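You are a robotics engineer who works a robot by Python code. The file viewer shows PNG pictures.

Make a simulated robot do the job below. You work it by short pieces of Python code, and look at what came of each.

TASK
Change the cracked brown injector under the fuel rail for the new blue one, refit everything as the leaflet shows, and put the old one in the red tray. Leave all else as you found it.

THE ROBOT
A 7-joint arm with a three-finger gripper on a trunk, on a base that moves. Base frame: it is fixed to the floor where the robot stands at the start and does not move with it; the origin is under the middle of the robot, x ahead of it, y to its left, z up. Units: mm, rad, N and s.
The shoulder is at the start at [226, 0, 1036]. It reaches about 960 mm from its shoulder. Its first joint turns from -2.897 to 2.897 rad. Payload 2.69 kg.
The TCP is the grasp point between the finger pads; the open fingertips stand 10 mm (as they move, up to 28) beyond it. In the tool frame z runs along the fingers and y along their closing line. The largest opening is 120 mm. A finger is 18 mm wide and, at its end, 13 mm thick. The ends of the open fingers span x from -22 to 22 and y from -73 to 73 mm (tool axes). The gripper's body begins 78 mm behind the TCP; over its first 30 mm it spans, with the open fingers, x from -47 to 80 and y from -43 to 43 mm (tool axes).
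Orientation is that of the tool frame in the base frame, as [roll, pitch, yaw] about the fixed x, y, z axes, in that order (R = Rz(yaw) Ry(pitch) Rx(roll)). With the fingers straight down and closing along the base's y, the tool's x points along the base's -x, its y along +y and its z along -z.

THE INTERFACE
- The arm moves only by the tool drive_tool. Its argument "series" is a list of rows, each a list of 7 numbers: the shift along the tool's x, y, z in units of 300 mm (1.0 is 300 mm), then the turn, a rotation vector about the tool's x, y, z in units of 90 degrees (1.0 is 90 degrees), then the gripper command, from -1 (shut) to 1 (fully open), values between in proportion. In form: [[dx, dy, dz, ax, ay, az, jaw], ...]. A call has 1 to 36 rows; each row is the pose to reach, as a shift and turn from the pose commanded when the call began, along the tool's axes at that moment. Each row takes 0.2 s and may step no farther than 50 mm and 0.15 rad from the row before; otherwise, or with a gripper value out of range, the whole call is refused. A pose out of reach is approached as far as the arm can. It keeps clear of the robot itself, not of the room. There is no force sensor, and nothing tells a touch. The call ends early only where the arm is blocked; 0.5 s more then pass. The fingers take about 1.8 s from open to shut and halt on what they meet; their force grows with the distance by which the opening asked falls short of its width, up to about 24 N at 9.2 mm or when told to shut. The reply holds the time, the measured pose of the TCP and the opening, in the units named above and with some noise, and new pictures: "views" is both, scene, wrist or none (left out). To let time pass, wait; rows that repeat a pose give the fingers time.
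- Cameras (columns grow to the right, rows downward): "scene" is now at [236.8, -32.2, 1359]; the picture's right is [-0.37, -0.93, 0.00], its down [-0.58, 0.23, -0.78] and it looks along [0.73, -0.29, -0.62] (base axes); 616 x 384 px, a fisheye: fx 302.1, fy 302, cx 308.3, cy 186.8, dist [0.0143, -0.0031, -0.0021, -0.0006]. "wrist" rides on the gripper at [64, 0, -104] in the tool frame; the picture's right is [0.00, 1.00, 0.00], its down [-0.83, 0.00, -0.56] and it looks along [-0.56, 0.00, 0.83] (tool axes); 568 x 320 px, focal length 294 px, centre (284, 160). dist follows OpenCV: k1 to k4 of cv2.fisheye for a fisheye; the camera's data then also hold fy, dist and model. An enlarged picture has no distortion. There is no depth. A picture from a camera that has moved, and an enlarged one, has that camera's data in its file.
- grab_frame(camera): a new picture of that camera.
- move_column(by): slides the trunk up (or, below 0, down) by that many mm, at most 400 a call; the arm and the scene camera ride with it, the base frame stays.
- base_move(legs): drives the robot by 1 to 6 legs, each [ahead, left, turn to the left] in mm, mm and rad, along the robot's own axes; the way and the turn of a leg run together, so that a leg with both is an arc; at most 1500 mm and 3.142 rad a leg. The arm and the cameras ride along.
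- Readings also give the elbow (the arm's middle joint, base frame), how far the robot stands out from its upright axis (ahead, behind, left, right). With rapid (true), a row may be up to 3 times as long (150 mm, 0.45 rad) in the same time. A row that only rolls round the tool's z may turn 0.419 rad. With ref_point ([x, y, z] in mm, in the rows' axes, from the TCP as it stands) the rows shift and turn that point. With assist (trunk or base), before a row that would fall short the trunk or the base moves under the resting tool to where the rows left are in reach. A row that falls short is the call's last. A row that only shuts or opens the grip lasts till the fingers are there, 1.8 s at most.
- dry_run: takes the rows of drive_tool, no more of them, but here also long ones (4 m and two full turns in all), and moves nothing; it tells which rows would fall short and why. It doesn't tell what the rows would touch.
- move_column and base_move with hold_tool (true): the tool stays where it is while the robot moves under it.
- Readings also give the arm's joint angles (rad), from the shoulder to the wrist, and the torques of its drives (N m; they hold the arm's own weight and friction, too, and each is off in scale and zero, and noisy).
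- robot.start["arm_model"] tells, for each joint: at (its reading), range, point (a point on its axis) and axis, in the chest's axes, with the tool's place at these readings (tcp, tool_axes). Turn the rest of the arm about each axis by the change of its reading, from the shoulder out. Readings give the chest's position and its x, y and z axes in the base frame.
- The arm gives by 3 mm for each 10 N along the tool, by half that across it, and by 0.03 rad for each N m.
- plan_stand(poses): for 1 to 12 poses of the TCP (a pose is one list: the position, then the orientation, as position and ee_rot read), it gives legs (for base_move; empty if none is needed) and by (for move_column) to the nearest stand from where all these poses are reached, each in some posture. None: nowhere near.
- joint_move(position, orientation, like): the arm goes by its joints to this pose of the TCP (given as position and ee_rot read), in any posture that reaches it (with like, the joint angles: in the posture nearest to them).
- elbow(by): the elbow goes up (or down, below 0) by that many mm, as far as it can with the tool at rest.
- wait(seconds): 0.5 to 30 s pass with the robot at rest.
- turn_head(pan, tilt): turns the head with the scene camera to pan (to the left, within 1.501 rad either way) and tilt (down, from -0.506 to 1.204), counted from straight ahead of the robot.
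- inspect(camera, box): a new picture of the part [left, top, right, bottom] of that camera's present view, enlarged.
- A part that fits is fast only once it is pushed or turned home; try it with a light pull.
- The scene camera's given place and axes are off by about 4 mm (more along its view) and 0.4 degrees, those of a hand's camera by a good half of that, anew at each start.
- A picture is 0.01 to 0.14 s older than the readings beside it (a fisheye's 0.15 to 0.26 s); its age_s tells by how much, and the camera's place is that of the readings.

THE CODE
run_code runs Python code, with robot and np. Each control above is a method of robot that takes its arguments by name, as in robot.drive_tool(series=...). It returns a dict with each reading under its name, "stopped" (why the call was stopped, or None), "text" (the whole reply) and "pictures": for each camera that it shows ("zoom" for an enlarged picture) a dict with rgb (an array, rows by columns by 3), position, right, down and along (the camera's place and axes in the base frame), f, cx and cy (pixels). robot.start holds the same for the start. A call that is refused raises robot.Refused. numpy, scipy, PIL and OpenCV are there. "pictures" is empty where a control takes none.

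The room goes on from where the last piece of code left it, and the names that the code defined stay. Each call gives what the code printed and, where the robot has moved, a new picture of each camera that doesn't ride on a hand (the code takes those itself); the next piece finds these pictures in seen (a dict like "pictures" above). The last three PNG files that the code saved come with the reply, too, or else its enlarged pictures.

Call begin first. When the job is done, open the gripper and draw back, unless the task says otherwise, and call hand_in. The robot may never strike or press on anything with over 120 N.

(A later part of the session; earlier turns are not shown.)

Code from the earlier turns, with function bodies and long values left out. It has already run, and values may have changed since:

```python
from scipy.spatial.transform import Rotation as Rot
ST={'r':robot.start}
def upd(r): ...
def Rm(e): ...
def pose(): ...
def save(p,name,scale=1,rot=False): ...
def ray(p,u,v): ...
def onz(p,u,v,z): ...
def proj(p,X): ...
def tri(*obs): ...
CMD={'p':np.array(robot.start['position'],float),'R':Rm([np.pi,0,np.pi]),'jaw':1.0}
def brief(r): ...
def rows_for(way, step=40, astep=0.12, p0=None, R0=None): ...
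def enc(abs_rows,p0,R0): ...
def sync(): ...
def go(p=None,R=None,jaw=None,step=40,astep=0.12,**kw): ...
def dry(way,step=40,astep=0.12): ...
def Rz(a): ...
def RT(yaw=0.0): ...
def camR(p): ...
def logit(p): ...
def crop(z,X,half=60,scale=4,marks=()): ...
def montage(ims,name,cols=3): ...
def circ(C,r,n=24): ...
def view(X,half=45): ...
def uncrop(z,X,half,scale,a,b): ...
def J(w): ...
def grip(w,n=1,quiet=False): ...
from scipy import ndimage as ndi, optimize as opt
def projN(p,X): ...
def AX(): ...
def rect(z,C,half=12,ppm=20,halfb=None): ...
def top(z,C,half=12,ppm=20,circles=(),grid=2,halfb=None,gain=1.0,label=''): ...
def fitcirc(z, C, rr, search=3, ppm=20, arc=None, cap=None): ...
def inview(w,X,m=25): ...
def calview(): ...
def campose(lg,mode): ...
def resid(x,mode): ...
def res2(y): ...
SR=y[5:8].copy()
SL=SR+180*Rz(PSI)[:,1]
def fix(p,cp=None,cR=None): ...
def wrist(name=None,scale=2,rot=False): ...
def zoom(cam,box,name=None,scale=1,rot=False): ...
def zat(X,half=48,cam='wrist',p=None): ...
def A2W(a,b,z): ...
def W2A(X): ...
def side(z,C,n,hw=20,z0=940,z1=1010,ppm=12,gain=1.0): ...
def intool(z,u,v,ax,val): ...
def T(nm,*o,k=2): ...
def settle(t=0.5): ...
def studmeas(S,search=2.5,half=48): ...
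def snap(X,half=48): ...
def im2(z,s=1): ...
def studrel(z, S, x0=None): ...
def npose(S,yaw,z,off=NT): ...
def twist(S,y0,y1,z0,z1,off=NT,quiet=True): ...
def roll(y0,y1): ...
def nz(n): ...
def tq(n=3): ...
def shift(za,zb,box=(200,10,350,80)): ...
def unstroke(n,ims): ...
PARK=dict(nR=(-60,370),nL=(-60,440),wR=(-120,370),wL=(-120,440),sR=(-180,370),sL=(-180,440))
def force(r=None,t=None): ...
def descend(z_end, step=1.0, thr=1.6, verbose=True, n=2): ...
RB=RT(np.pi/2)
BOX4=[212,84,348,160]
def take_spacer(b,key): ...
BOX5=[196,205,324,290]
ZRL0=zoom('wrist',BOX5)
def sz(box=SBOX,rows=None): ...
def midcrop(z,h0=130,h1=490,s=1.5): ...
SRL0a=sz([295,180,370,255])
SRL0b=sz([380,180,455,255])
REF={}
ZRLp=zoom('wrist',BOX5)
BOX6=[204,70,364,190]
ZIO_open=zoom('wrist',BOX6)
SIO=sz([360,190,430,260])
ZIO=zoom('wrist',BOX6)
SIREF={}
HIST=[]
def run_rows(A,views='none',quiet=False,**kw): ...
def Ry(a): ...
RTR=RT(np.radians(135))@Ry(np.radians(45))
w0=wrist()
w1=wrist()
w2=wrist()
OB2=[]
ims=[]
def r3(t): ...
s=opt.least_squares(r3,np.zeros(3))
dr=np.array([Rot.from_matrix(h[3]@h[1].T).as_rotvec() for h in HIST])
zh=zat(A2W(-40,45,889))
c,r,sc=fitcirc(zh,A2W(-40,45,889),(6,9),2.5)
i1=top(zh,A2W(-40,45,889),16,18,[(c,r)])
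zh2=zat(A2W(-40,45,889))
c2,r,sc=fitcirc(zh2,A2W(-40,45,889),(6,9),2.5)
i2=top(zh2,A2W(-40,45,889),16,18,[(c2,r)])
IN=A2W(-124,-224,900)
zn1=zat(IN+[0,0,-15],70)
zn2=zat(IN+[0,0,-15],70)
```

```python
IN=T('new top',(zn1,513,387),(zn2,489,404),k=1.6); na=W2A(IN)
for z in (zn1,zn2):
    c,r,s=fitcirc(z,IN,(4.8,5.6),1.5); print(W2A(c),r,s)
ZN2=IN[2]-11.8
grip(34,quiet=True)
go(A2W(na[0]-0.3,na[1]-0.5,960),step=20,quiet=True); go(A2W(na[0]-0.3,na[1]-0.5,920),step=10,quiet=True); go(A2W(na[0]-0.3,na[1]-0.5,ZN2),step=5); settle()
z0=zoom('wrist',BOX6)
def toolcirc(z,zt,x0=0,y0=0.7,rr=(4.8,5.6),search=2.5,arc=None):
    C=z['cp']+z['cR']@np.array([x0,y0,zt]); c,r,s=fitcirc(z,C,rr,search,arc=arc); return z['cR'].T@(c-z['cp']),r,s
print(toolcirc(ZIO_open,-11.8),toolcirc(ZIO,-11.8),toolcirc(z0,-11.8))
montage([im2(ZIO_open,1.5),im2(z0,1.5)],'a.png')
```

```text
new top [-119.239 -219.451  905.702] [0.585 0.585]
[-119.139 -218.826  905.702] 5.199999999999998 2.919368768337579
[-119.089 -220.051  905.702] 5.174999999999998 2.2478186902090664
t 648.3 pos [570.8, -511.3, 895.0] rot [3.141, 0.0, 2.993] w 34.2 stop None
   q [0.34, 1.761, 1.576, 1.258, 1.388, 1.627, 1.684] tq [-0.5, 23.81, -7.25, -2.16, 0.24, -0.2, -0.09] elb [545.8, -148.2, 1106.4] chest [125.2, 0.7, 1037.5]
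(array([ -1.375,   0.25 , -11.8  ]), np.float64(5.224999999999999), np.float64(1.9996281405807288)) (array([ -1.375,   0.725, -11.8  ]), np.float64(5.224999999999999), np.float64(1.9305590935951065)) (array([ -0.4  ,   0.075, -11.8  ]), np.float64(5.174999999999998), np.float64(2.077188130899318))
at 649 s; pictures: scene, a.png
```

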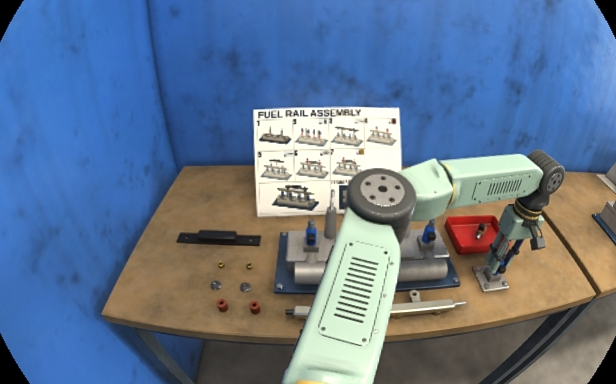

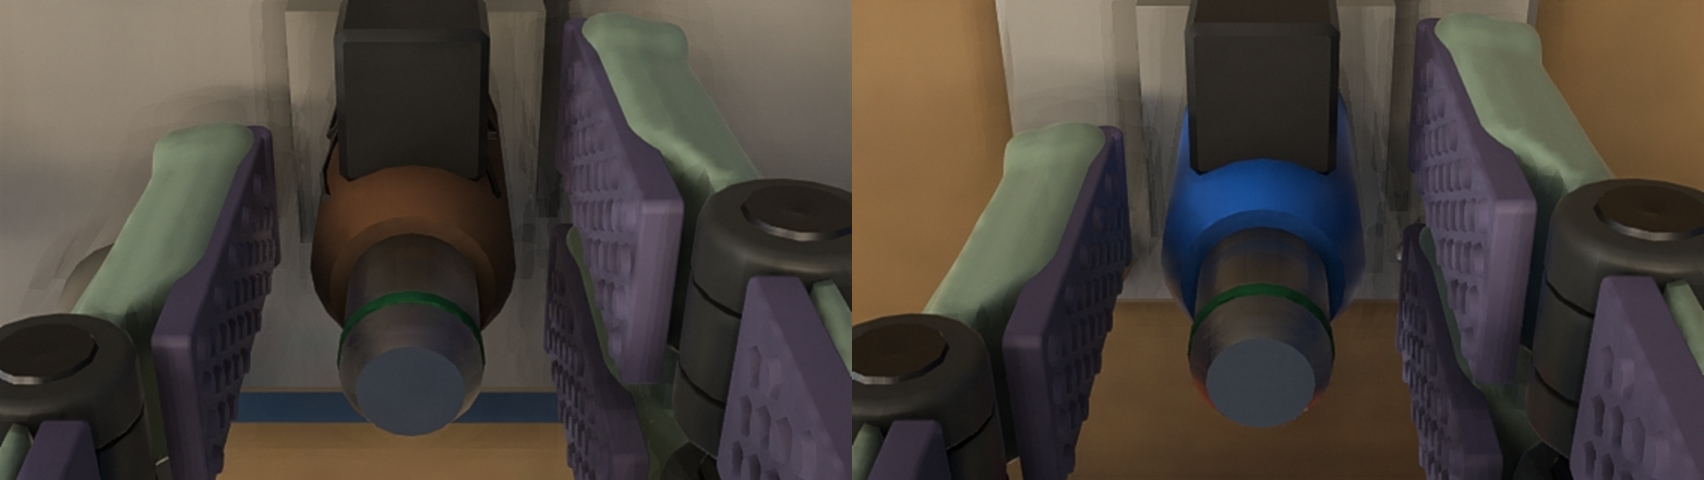

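```python
grip(0); settle(); za=zoom('wrist',BOX6); t0=tq(2); p=CMD['p'].copy()
go(p+[0,0,4],step=1,quiet=True); t=tq(2); print(t-t0)
if t[1]-t0[1]<2:
    go(p+[0,0,26],step=2,quiet=True); go(p+[0,0,130],step=15,quiet=True); settle(); zb=zoom('wrist',BOX6)
    print(toolcirc(za,-11.8),toolcirc(zb,-11.8))
    go(A2W(-110,44.6,1025),step=25,quiet=True); go(A2W(-40.3,44.6,1025),step=20,quiet=True); go(A2W(-40.3,44.6,969),step=8); settle()
    zc=zoom('wrist',BOX6); s=sz([360,190,430,260]); print(toolcirc(zc,-11.8))
    montage([im2(ZIO),im2(zc),im2(SIREF[32]),im2(s)],'a.png',2)
```

```text
t 649.8 pos [570.7, -511.2, 895.1] rot [3.139, 0.0, 2.993] w 22.3 stop None
   q [0.34, 1.761, 1.576, 1.258, 1.388, 1.627, 1.684] tq [-0.63, 23.75, -7.22, -2.61, 0.19, -0.12, -0.1] elb [543.0, -148.5, 1104.0] chest [125.2, 0.7, 1037.5]
[-0.1    0.185 -0.245 -0.05  -0.02  -0.005 -0.01 ]
(array([ -0.4  ,   0.675, -11.8  ]), np.float64(5.174999999999998), np.float64(2.0090628845391496)) (array([ -0.4  ,   0.675, -11.8  ]), np.float64(5.199999999999998), np.float64(2.54151450061708))
t 664.0 pos [688.4, -261.3, 968.8] rot [3.139, 0.0, 2.996] w 22.3 stop None
   q [-0.305, 1.815, 1.379, 1.58, 1.321, 1.758, 1.967] tq [-0.14, 19.73, -7.8, -2.79, 0.25, -0.19, -0.07] elb [567.8, 71.0, 1132.2] chest [125.2, 0.7, 1037.5]
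(array([ -0.45 ,   0.675, -11.8  ]), np.float64(5.174999999999998), np.float64(2.1332798259403933))
at 664 s; pictures: scene, a.png
```

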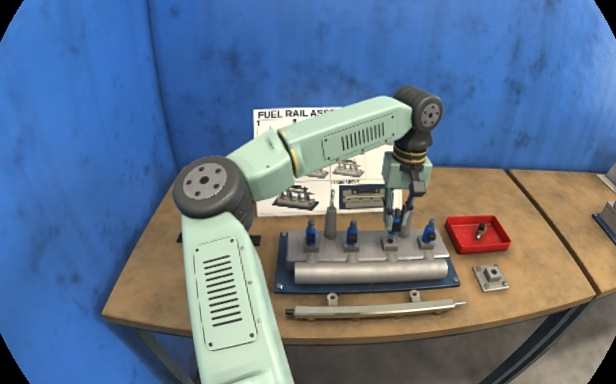

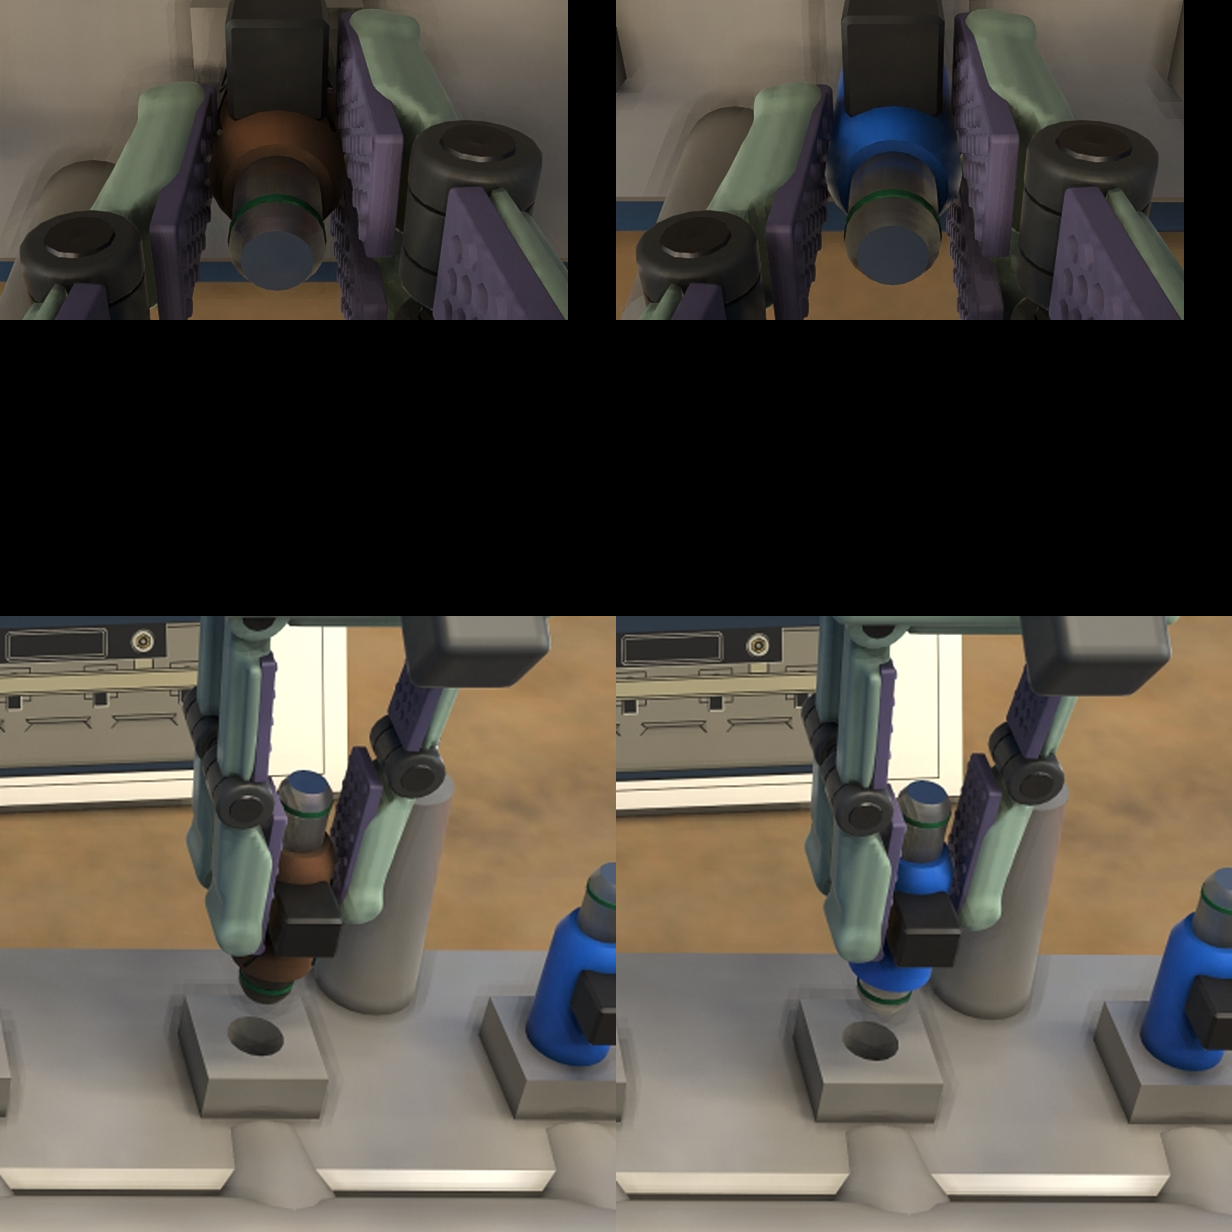

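```python
go(A2W(-39.9,44.8,957),step=3,quiet=True)
print(descend(933,step=2,thr=1.5))
s=sz([360,190,430,260]); zc=zoom('wrist',BOX6); print(toolcirc(zc,-11.8))
montage([im2(ZIO),im2(zc),im2(SIO),im2(s)],'a.png',2)
```

```text
955.0 [689.1, -259.5, 954.4] [20.435 -8.    -3.335  0.09  -0.07 ] 25.17
953.0 [689.7, -260.8, 954.9] [20.235 -8.095 -2.84   0.175 -0.1  ] 24.65
951.0 [689.3, -260.8, 952.5] [20.2   -8.07  -3.305  0.17  -0.115] 24.93
949.0 [688.8, -260.5, 950.0] [20.385 -8.065 -3.195  0.18  -0.155] 25.04
947.0 [688.8, -259.7, 947.5] [20.455 -7.96  -2.985  0.11  -0.105] 24.93
945.0 [688.7, -260.5, 946.4] [20.705 -8.14  -3.27   0.16  -0.1  ] 25.44
943.0 [690.1, -260.1, 944.3] [20.615 -8.02  -3.14   0.13  -0.07 ] 25.22
941.0 [688.7, -260.4, 942.0] [20.315 -8.25  -3.025  0.145 -0.13 ] 24.91
939.0 [689.6, -261.5, 940.3] [20.535 -8.605 -2.73   0.11  -0.12 ] 25.03
937.0 [689.5, -261.1, 938.9] [19.235 -7.345 -2.71   0.06  -0.06 ] 23.34
True
(array([ -0.425,   0.675, -11.8  ]), np.float64(5.149999999999999), np.float64(1.901859376972541))
at 681 s; pictures: scene, a.png
```

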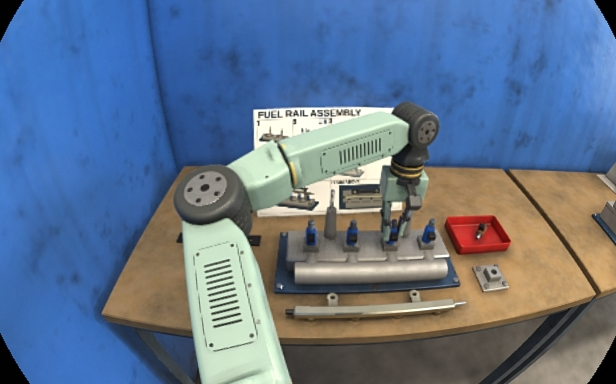

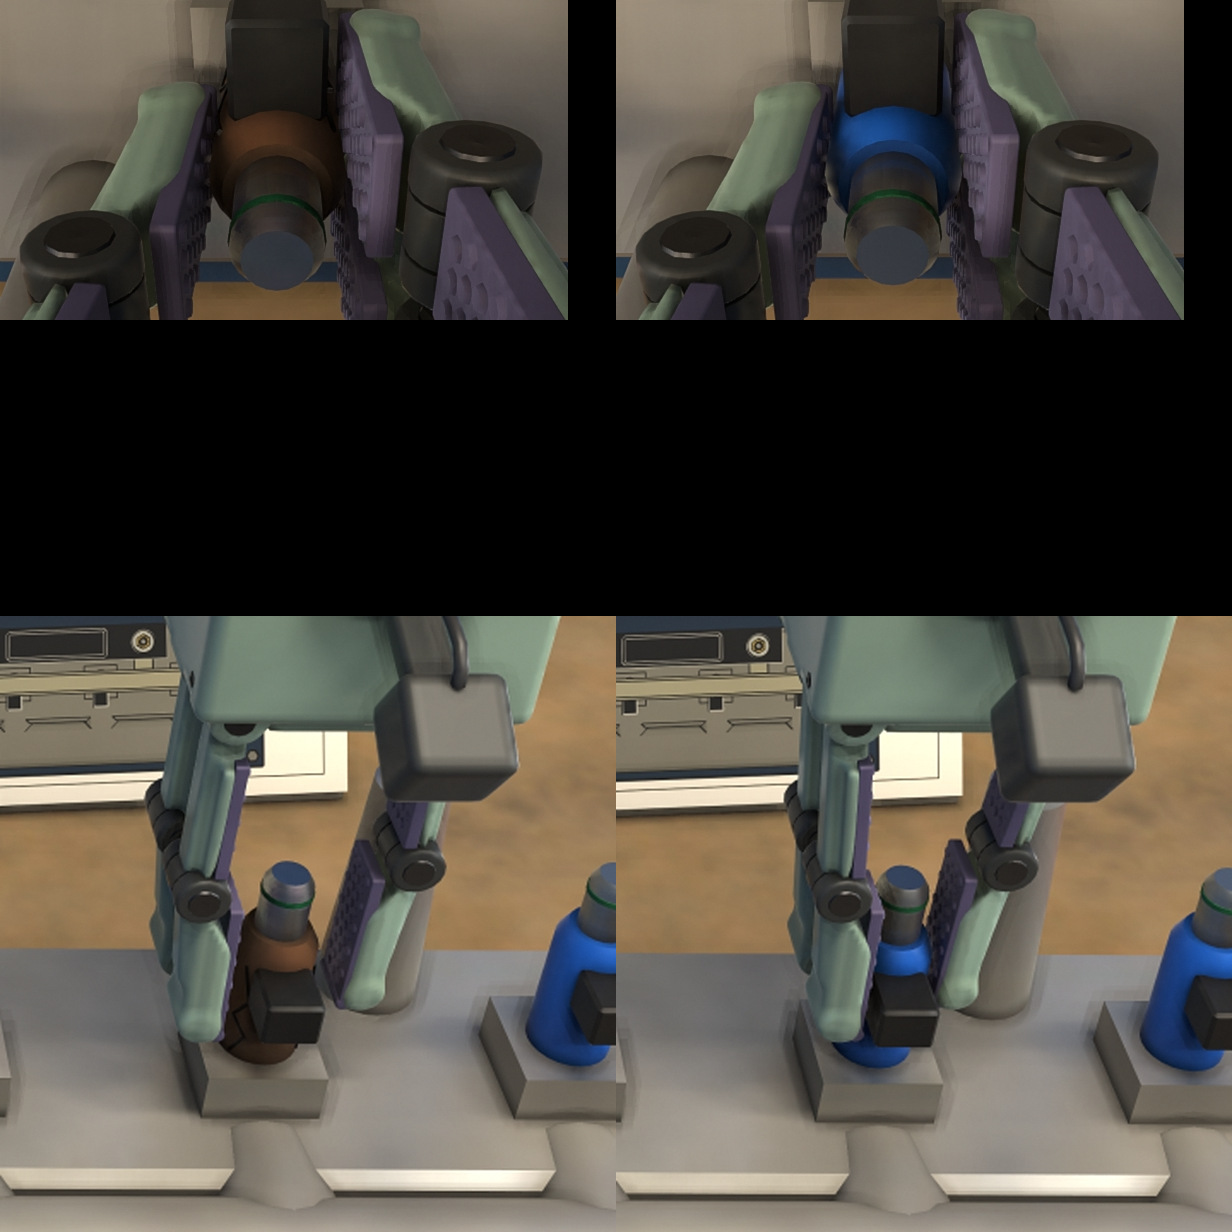

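```python
go(A2W(-39.9,44.8,934.5),step=1,quiet=True); print(tq(2),ST['r']['position'])
go(A2W(-39.9,44.8,937.3),step=1.5,quiet=True); grip(34,quiet=True); settle(); z0=zoom('wrist',BOX6); print(toolcirc(z0,-11.8))
go(A2W(-39.9,44.8,990),step=8,quiet=True); go(A2W(-60,44.8,1040),step=15,quiet=True); grip(100,quiet=True)
go(A2W(-110,90,1040),quiet=True); settle(); w=wrist(); ims=[]
for b in (-45,45,135,225):
    X=A2W(-40,b,948.8); z=zat(X,48,p=w); c,r,s=fitcirc(z,X,(5,5.4),2); print(b,W2A(c),r,s); ims.append(top(z,X,12,15,[(c,r)]))
s=sz()
montage(ims,'a.png',4); montage([im2(w,1.5),midcrop(s)],'b.png')
```

```text
[-0.265 17.2   -6.18  -1.515 -0.005 -0.075  0.005] [689.5, -261.1, 938.9]
(array([ -0.4 ,   0.65, -11.8 ]), np.float64(5.149999999999999), np.float64(1.9458388622832399))
-45 [-38.05  -45.625 948.8  ] 4.9 0.7978301001364357
45 [-37.9   44.85 948.8 ] 5.224999999999999 2.346282562001151
135 [-38.45 135.8  948.8 ] 5.199999999999999 2.3576878162423576
225 [-38.85  225.675 948.8  ] 4.9 0.6954934917937621
at 690 s; pictures: scene, a.png, b.png
```

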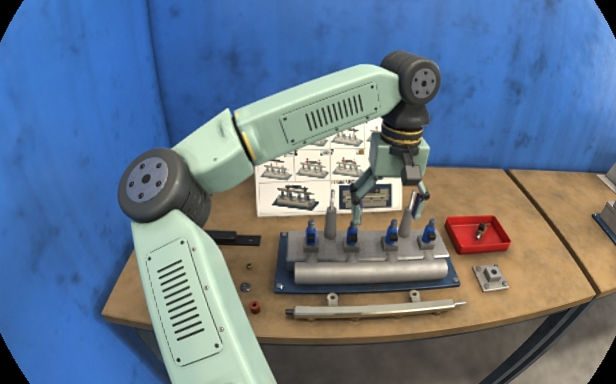

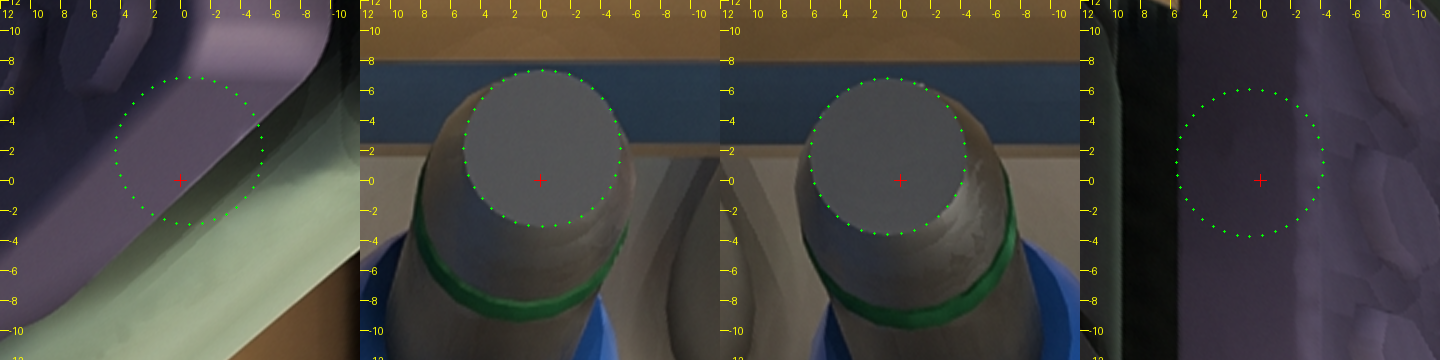

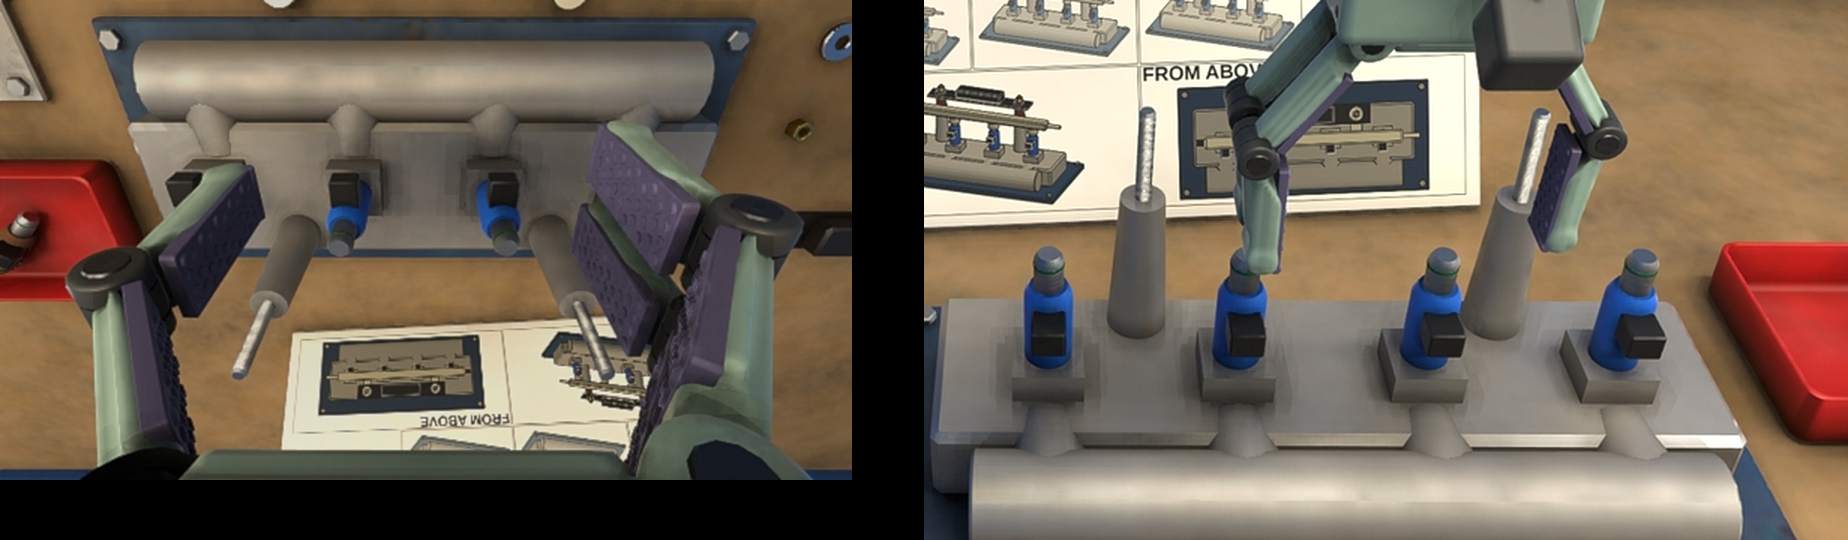

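```python
grip(38,quiet=True)
go(A2W(*PARK['rail'],1040),RB,quiet=True); go(A2W(*PARK['rail'],900),step=20,quiet=True); settle(); w=wrist()
i0=top(zoom('wrist',[184,0,384,112]),A2W(*PARK['rail'],849),20,8,halfb=50,grid=5)
go(A2W(*PARK['rail'],859.6),step=6,quiet=True); settle(); z0=zoom('wrist',BOX5)
montage([im2(ZRLp),im2(z0),im2(REF[58]['w']),i0],'a.png',2)
```

```text
at 699 s; pictures: scene, a.png
```

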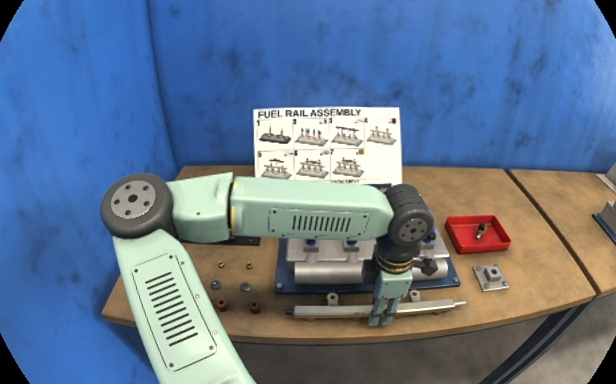

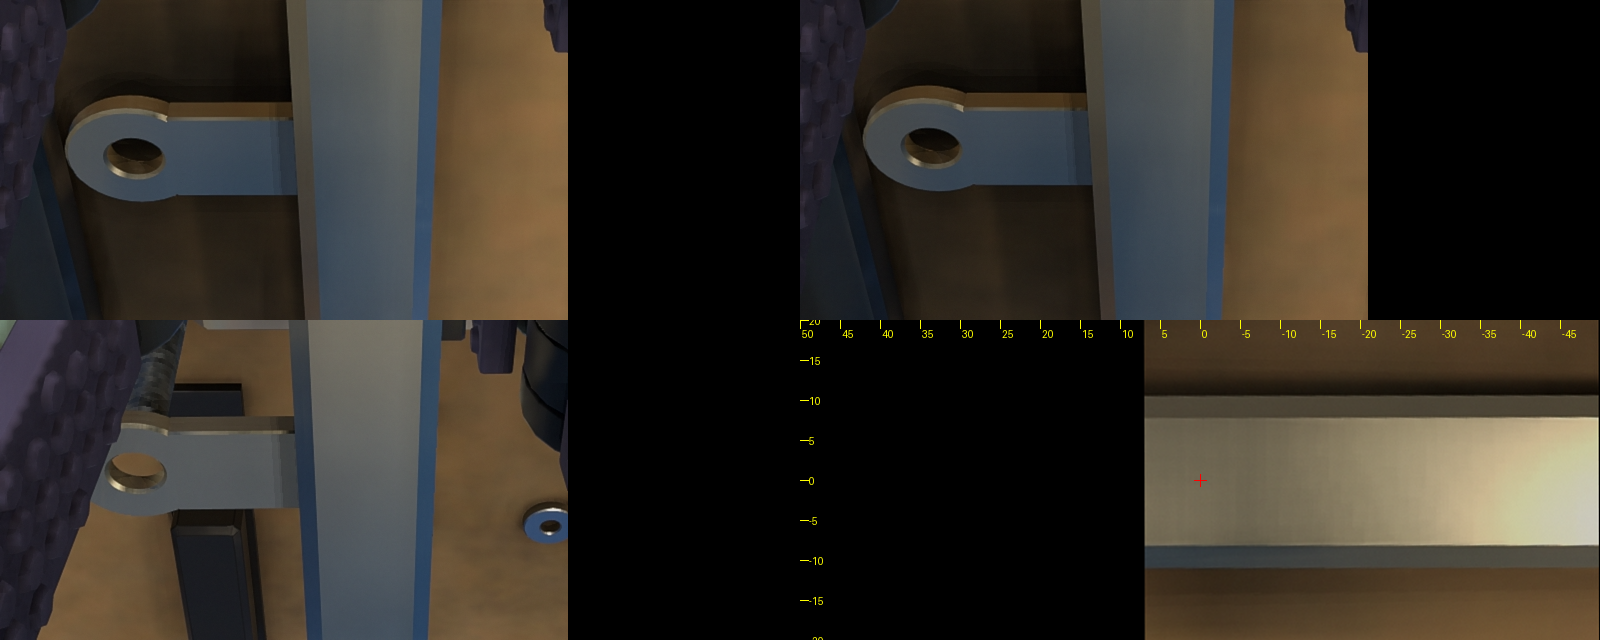

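```python
go(A2W(*PARK['rail'],858.8),quiet=True); settle(); grip(0); settle(); z0=zoom('wrist',BOX5)
go(A2W(*PARK['rail'],880),step=4,quiet=True); go(A2W(*PARK['rail'],1052),step=20,quiet=True)
go(A2W(-41.3,90,1052),step=15,quiet=True); go(A2W(-41.3,90,979.5+58),step=4); settle()
z1=zoom('wrist',BOX5); sa=sz([300,165,364,229]); sb=sz([380,165,444,229])
montage([im2(REF[58]['w']),im2(z0),im2(z1)],'a.png',3)
montage([im2(REF[58]['a']),im2(REF[58]['b']),im2(sa),im2(sb)],'b.png',2)
```

```text
t 701.2 pos [544.7, -193.0, 861.9] rot [-3.14, 0.0, -1.721] w 22.0 stop None
   q [-0.599, 1.843, 1.524, 2.243, 1.328, 1.44, 0.087] tq [0.16, 14.48, -7.08, -3.06, 0.12, -0.17, -0.07] elb [531.6, 167.3, 1133.0] chest [126.4, -0.2, 1036.7]
t 709.4 pos [694.1, -216.6, 1038.2] rot [3.141, -0.001, -1.721] w 22.0 stop None
   q [-0.4, 1.939, 1.321, 1.531, 1.201, 1.819, 0.497] tq [0.3, 21.31, -8.61, -5.57, 0.15, -0.08, 0.0] elb [546.8, 99.6, 1175.4] chest [126.6, -0.3, 1036.5]
at 710 s; pictures: scene, a.png, b.png
```

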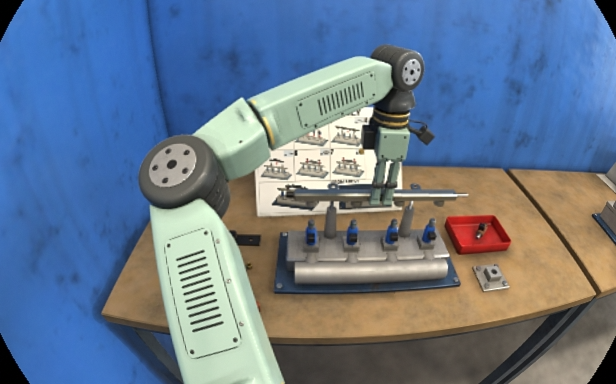

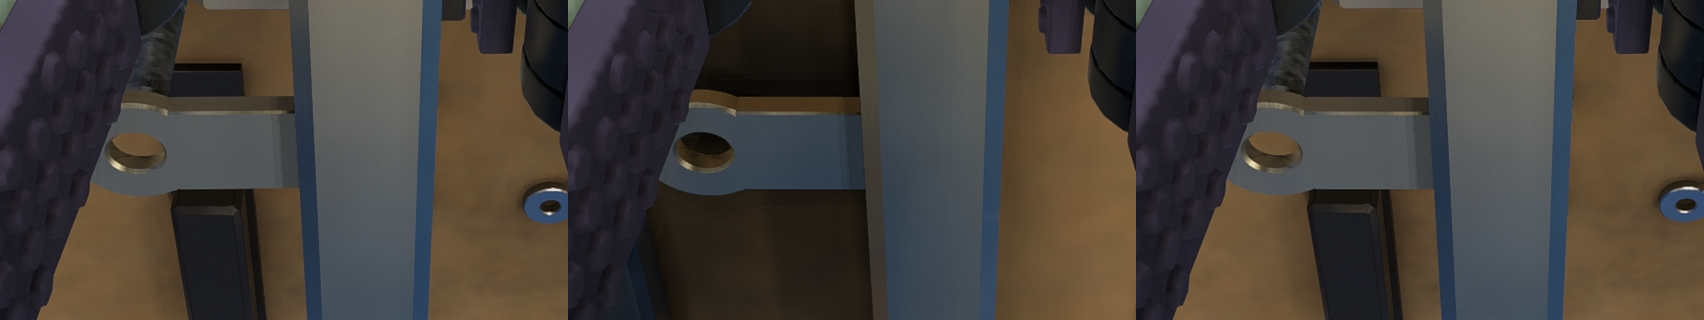

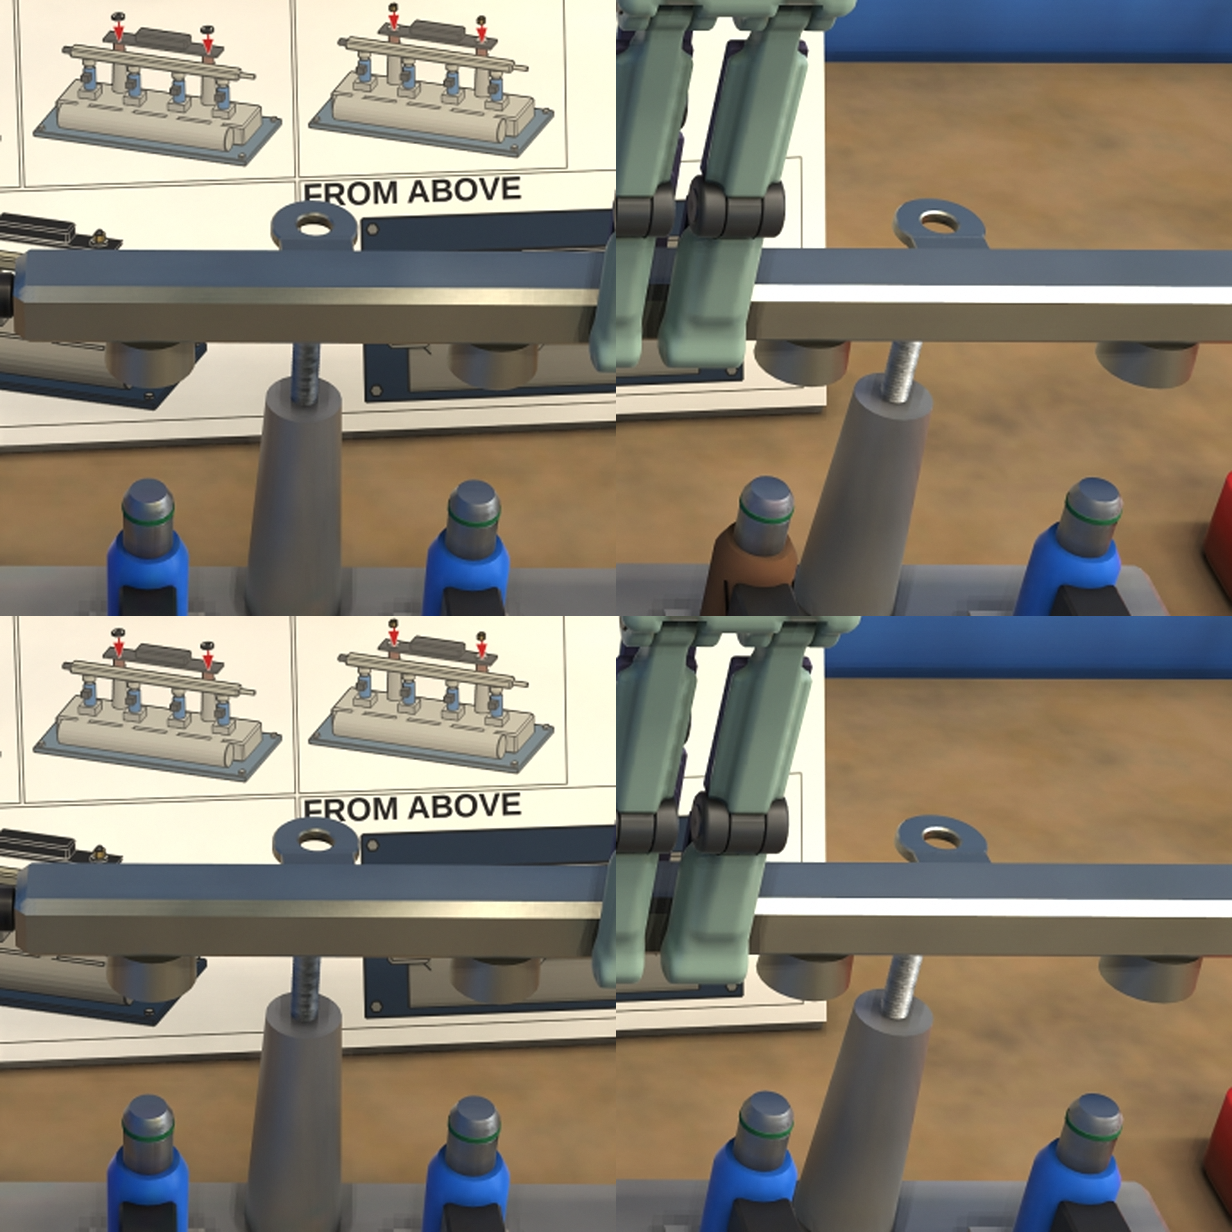

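```python
go(A2W(-41.1,90.4,979.5+55),step=2,quiet=True)
print(descend(979.5+45,step=2,thr=1.4))
z1=zoom('wrist',BOX5); sa=sz([300,165,364,229]); sb=sz([380,165,444,229])
montage([im2(z1),im2(sa),im2(sb)],'a.png',3)
```

```text
1032.5 [694.9, -216.3, 1033.2] [21.165 -8.56  -5.     0.145 -0.145] 27.23
1030.5 [694.9, -215.1, 1031.6] [21.25  -8.94  -5.275  0.125 -0.18 ] 27.62
1028.5 [695.4, -215.4, 1029.8] [20.53  -8.565 -4.285 -0.225  0.   ] 26.1
1026.5 [694.6, -215.8, 1027.8] [20.525 -9.125 -4.265 -0.405 -0.065] 26.25
1024.5 [695.8, -214.8, 1025.7] [20.965 -8.735 -4.83   0.07  -0.11 ] 26.97
False
at 718 s; pictures: scene, a.png
```

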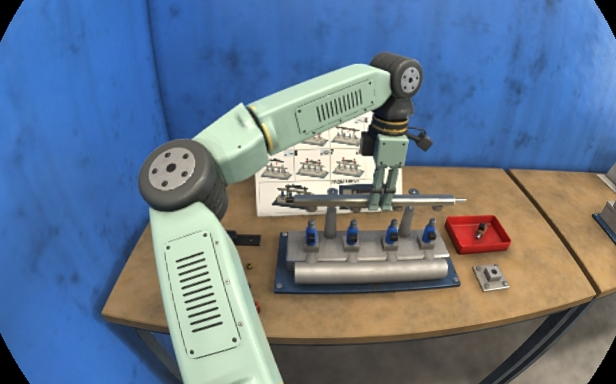

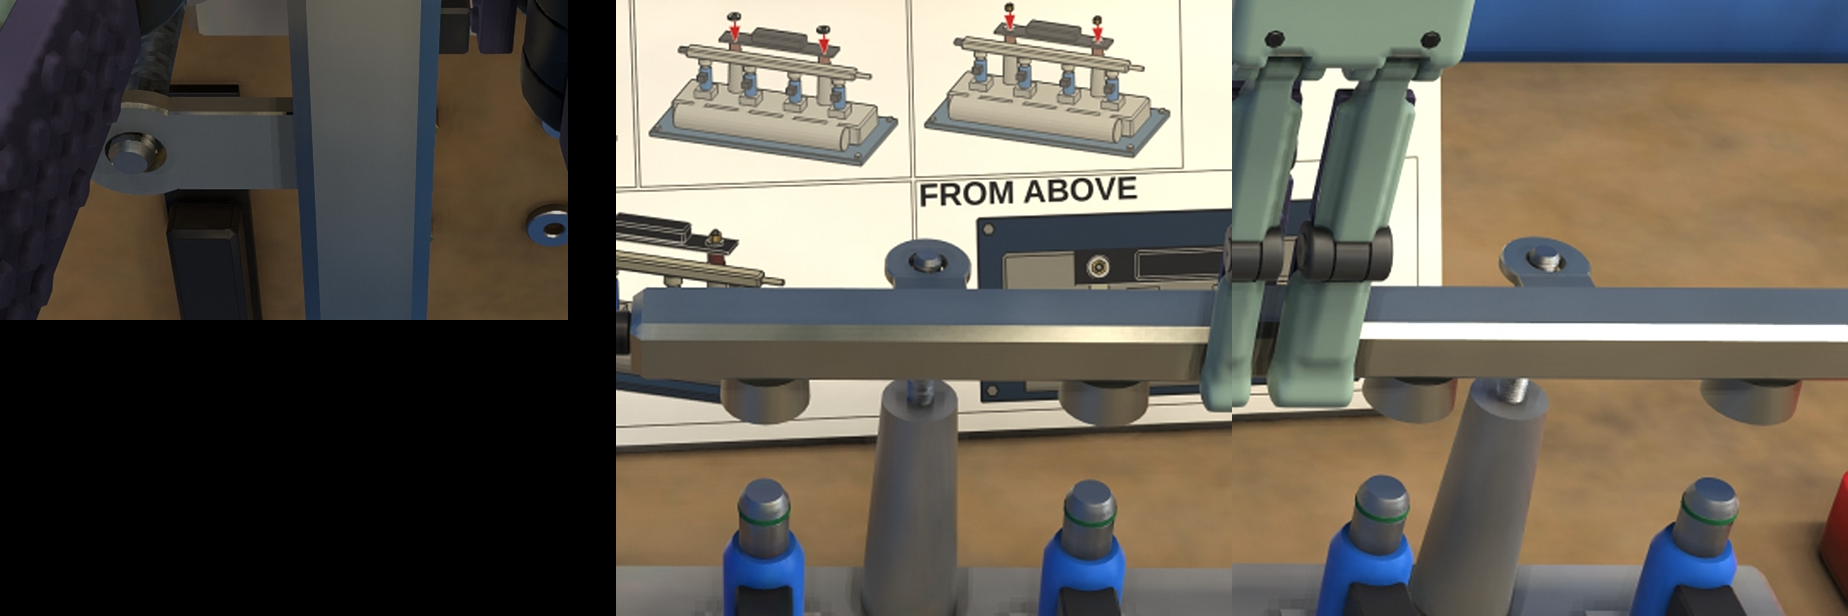

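```python
go(A2W(-40.5,90.3,997),step=2,quiet=True); settle(); s0=sz()
print(descend(977,step=2,thr=2.2))
z1=zoom('wrist',BOX5); s1=sz(); sa=sz([295,180,370,255]); sb=sz([380,180,455,255])
montage([midcrop(s0),midcrop(s1),im2(ZRL0,1.3),im2(z1,1.3)],'a.png',2)
montage([im2(SRL0a),im2(SRL0b),im2(sa),im2(sb)],'b.png',2)
```

```text
995.0 [696.0, -215.8, 996.1] [20.705 -9.02  -4.505  0.145 -0.085] 26.56
993.0 [695.4, -215.3, 994.8] [21.29  -9.21  -4.655  0.085 -0.14 ] 27.31
991.0 [695.9, -216.1, 991.0] [20.96  -9.2   -4.735  0.16  -0.17 ] 27.03
989.0 [695.2, -216.4, 989.5] [20.83  -9.175 -4.555  0.1   -0.135] 26.77
987.0 [695.5, -216.4, 988.2] [21.015 -9.085 -4.39  -0.045 -0.185] 26.81
985.0 [694.6, -216.4, 986.3] [21.18  -9.31  -4.525  0.085 -0.11 ] 27.14
983.0 [696.3, -216.0, 985.2] [21.01  -9.135 -4.625  0.145 -0.125] 26.99
981.0 [694.8, -216.0, 982.0] [20.82  -8.895 -4.32  -0.125 -0.175] 26.51
979.0 [694.7, -216.4, 980.0] [19.935 -8.6   -4.525  0.105 -0.12 ] 25.68
977.0 [694.6, -216.4, 979.8] [18.12  -7.24  -3.675  0.025 -0.15 ] 22.86
True
at 737 s; pictures: scene, a.png, b.png
```

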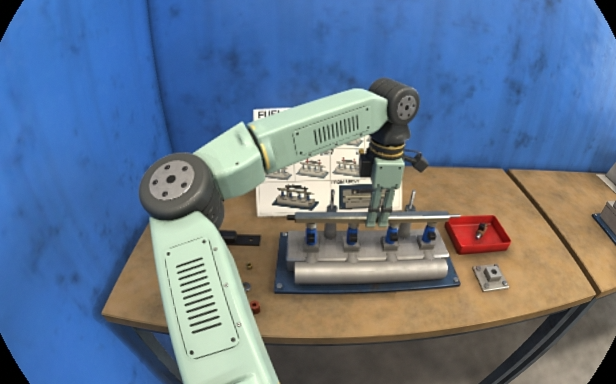

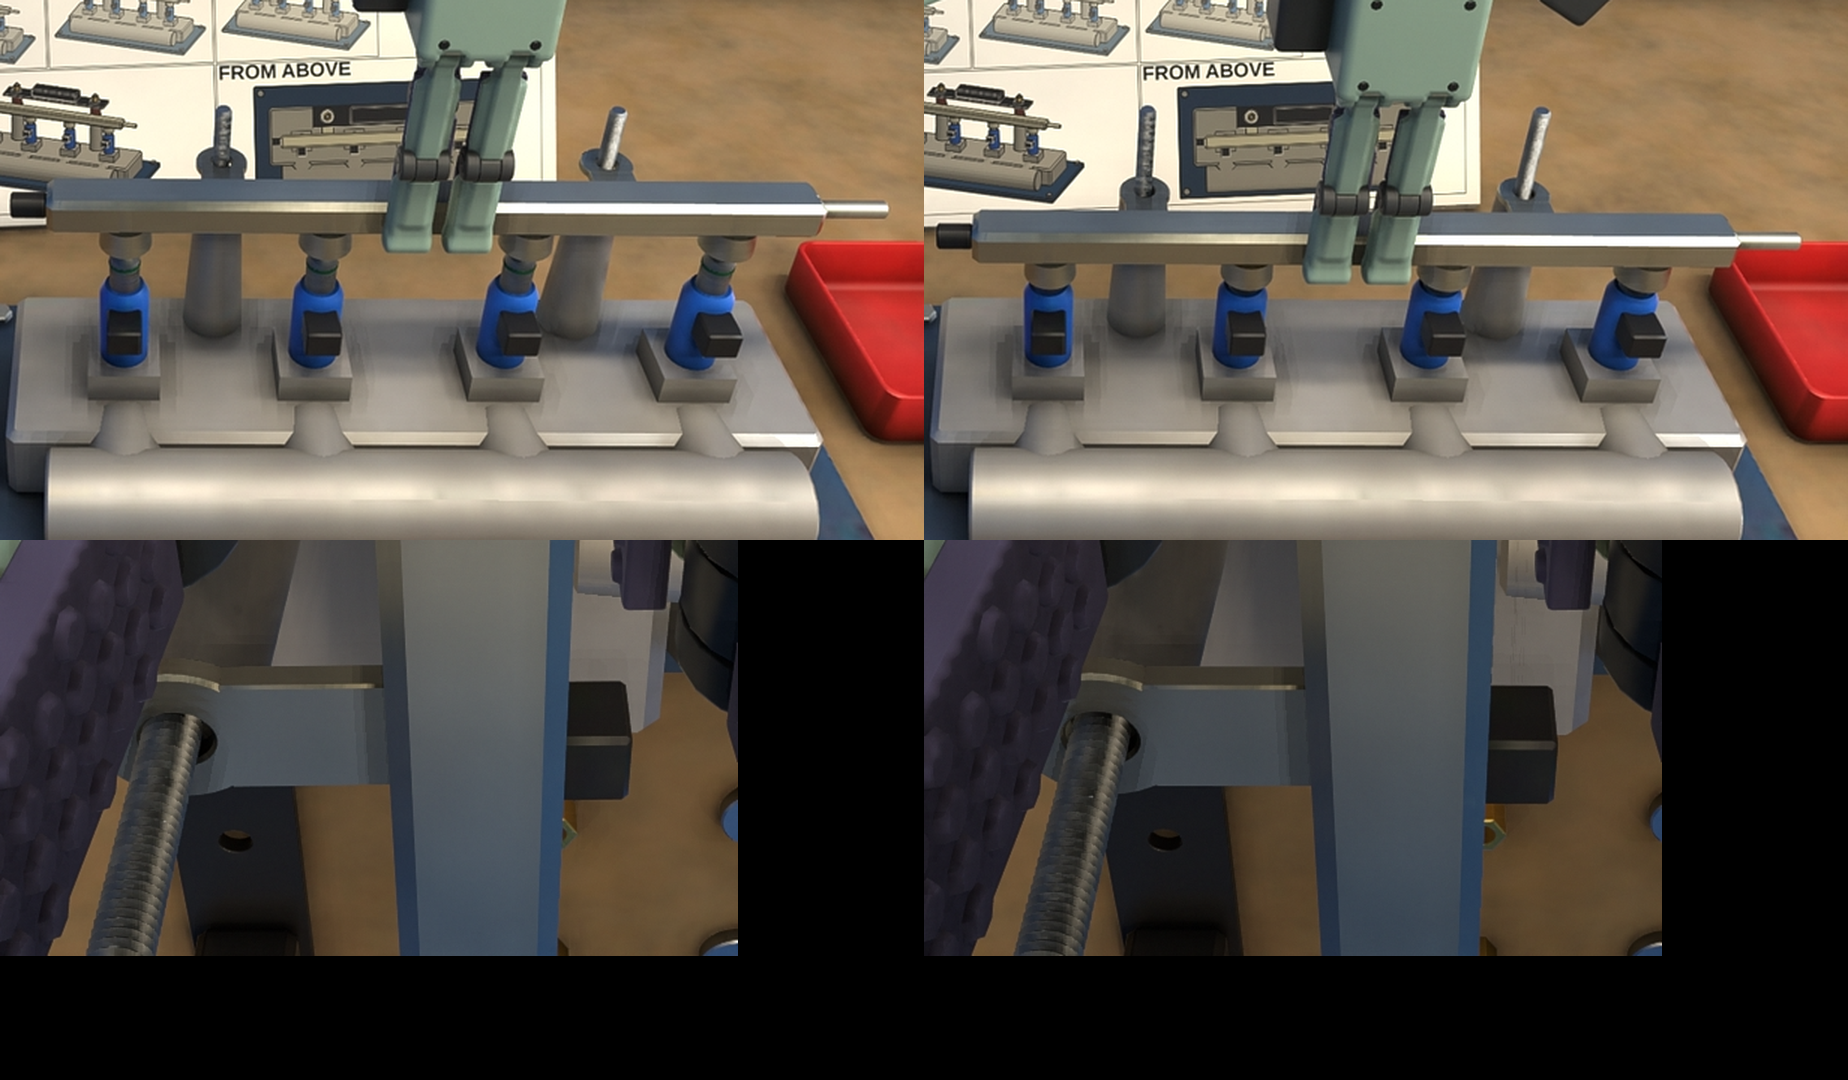

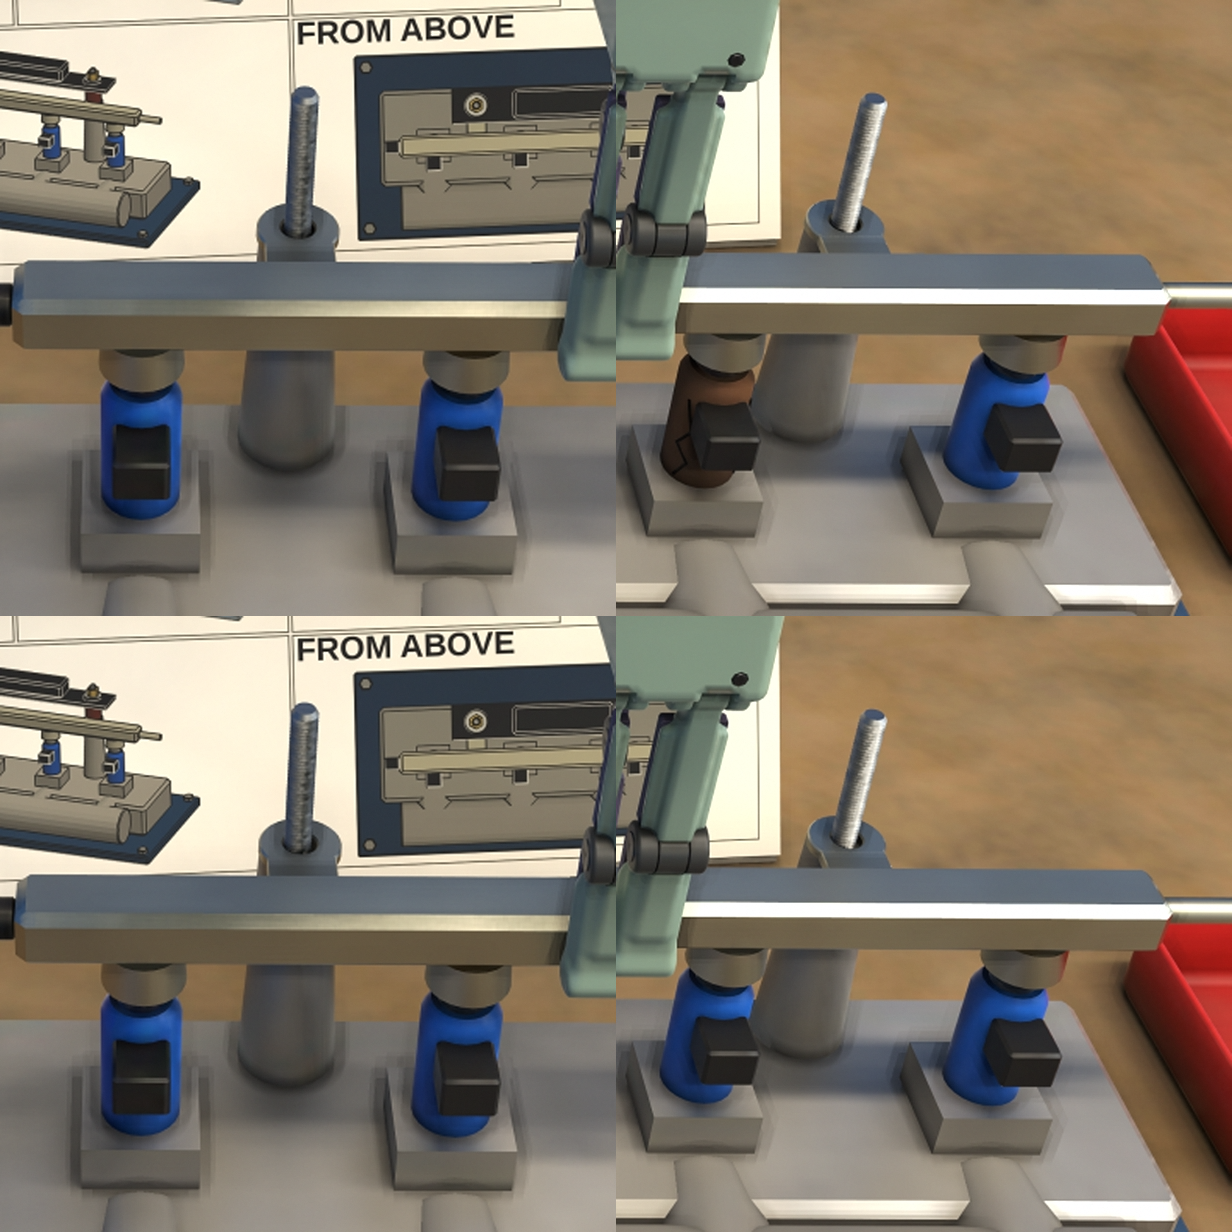

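```python
go(A2W(-40.7,90.8,978.6),quiet=True); settle(); grip(38,quiet=True); settle(); zr=zoom('wrist',BOX5)
go(A2W(-40.7,90.8,1020),step=8,quiet=True); go(A2W(-60,120,1060),quiet=True); grip(32,quiet=True)
def locate(key,ztop,rr,zh=885,half=60,search=3,arc=None):
    go(A2W(*PARK[key],1060),RT(0),quiet=True); go(A2W(*PARK[key],zh),step=30,quiet=True); settle()
    C=A2W(*PARK[key],ztop); z=zat(C,half); c,r,s=fitcirc(z,C,rr,search,arc=arc); print(key,W2A(c),r,s)
    return c,top(z,C,16,14,[(c,r)],gain=1.3)
c,i0=locate('sR',839,(10,10.7))
ca=W2A(c); go(A2W(ca[0],ca[1]-0.6,856.2),step=6,quiet=True); settle(); z0=zoom('wrist',BOX4)
print(toolcirc(z0,17.0,rr=(10,10.7)))
montage([im2(zr),i0,im2(z0)],'a.png')
```

```text
sR [-177.75  341.4   839.  ] 10.499999999999998 2.2152968971735496
(array([ 2.  ,  0.95, 17.  ]), np.float64(10.424999999999999), np.float64(2.142323611505623))
at 749 s; pictures: scene, a.png
```

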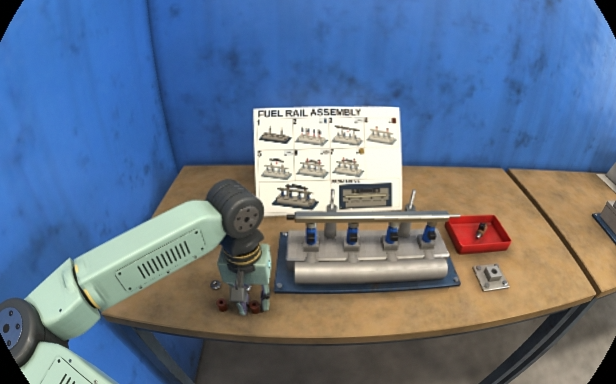

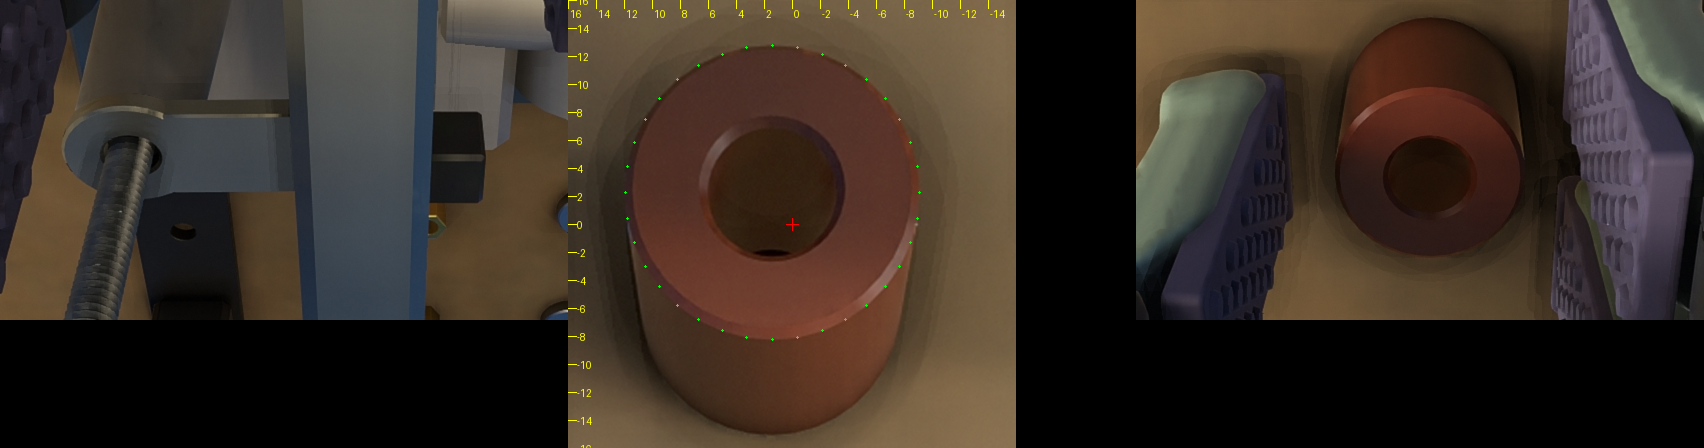

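```python
def center_on(zt,rr,box,target=(0,0.7),tol=0.4,arc=None,n=3):
    for i in range(n):
        settle(); z=zoom('wrist',box); t,r,s=toolcirc(z,zt,rr=rr,search=3,arc=arc); e=t[:2]-np.array(target); print('  in tool',t,round(r,2),round(s,2))
        if np.abs(e).max()<tol or i==n-1: break
        go(CMD['p']+CMD['R']@np.r_[e,0],quiet=True)
    return z
center_on(17.0,(10,10.7),BOX4)
grip(13); settle(); za=zoom('wrist',BOX4); print(toolcirc(za,17.0,rr=(10,10.7)))
p=CMD['p'].copy(); go(p+[0,0,25],step=5,quiet=True); go(np.r_[p[:2],1085],quiet=True)
go(A2W(0,-0.7,1085),quiet=True); go(A2W(0,-0.7,1075),step=5,quiet=True); settle()
zb=zoom('wrist',BOX4); print(toolcirc(zb,17.0,rr=(10,10.7)))
z,c,r,s=studmeas(SR); print(W2A(c),r,s)
montage([im2(za),im2(zb),im2(z)],'a.png')
```

```text
in tool [ 1.975  0.925 17.   ] 10.42 2.24
  in tool [-0.3    0.925 17.   ] 10.47 2.33
t 751.8 pos [595.0, 53.2, 857.8] rot [-3.141, 0.003, 2.991] w 20.0 stop None
   q [-1.271, 1.672, 1.447, 2.241, 1.415, 1.604, 2.313] tq [-0.23, 14.96, -7.15, -2.3, 0.14, -0.15, -0.07] elb [363.6, 332.5, 1076.0] chest [127.1, -0.0, 1035.0]
(array([-0.275,  0.8  , 17.   ]), np.float64(10.474999999999998), np.float64(2.3846836976248853))
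(array([-0.275,  0.825, 17.   ]), np.float64(10.474999999999998), np.float64(3.0774240325440423))
[  -0.375    0.225 1001.627] 2.95 2.5490722954958254
at 759 s; pictures: scene, a.png
```

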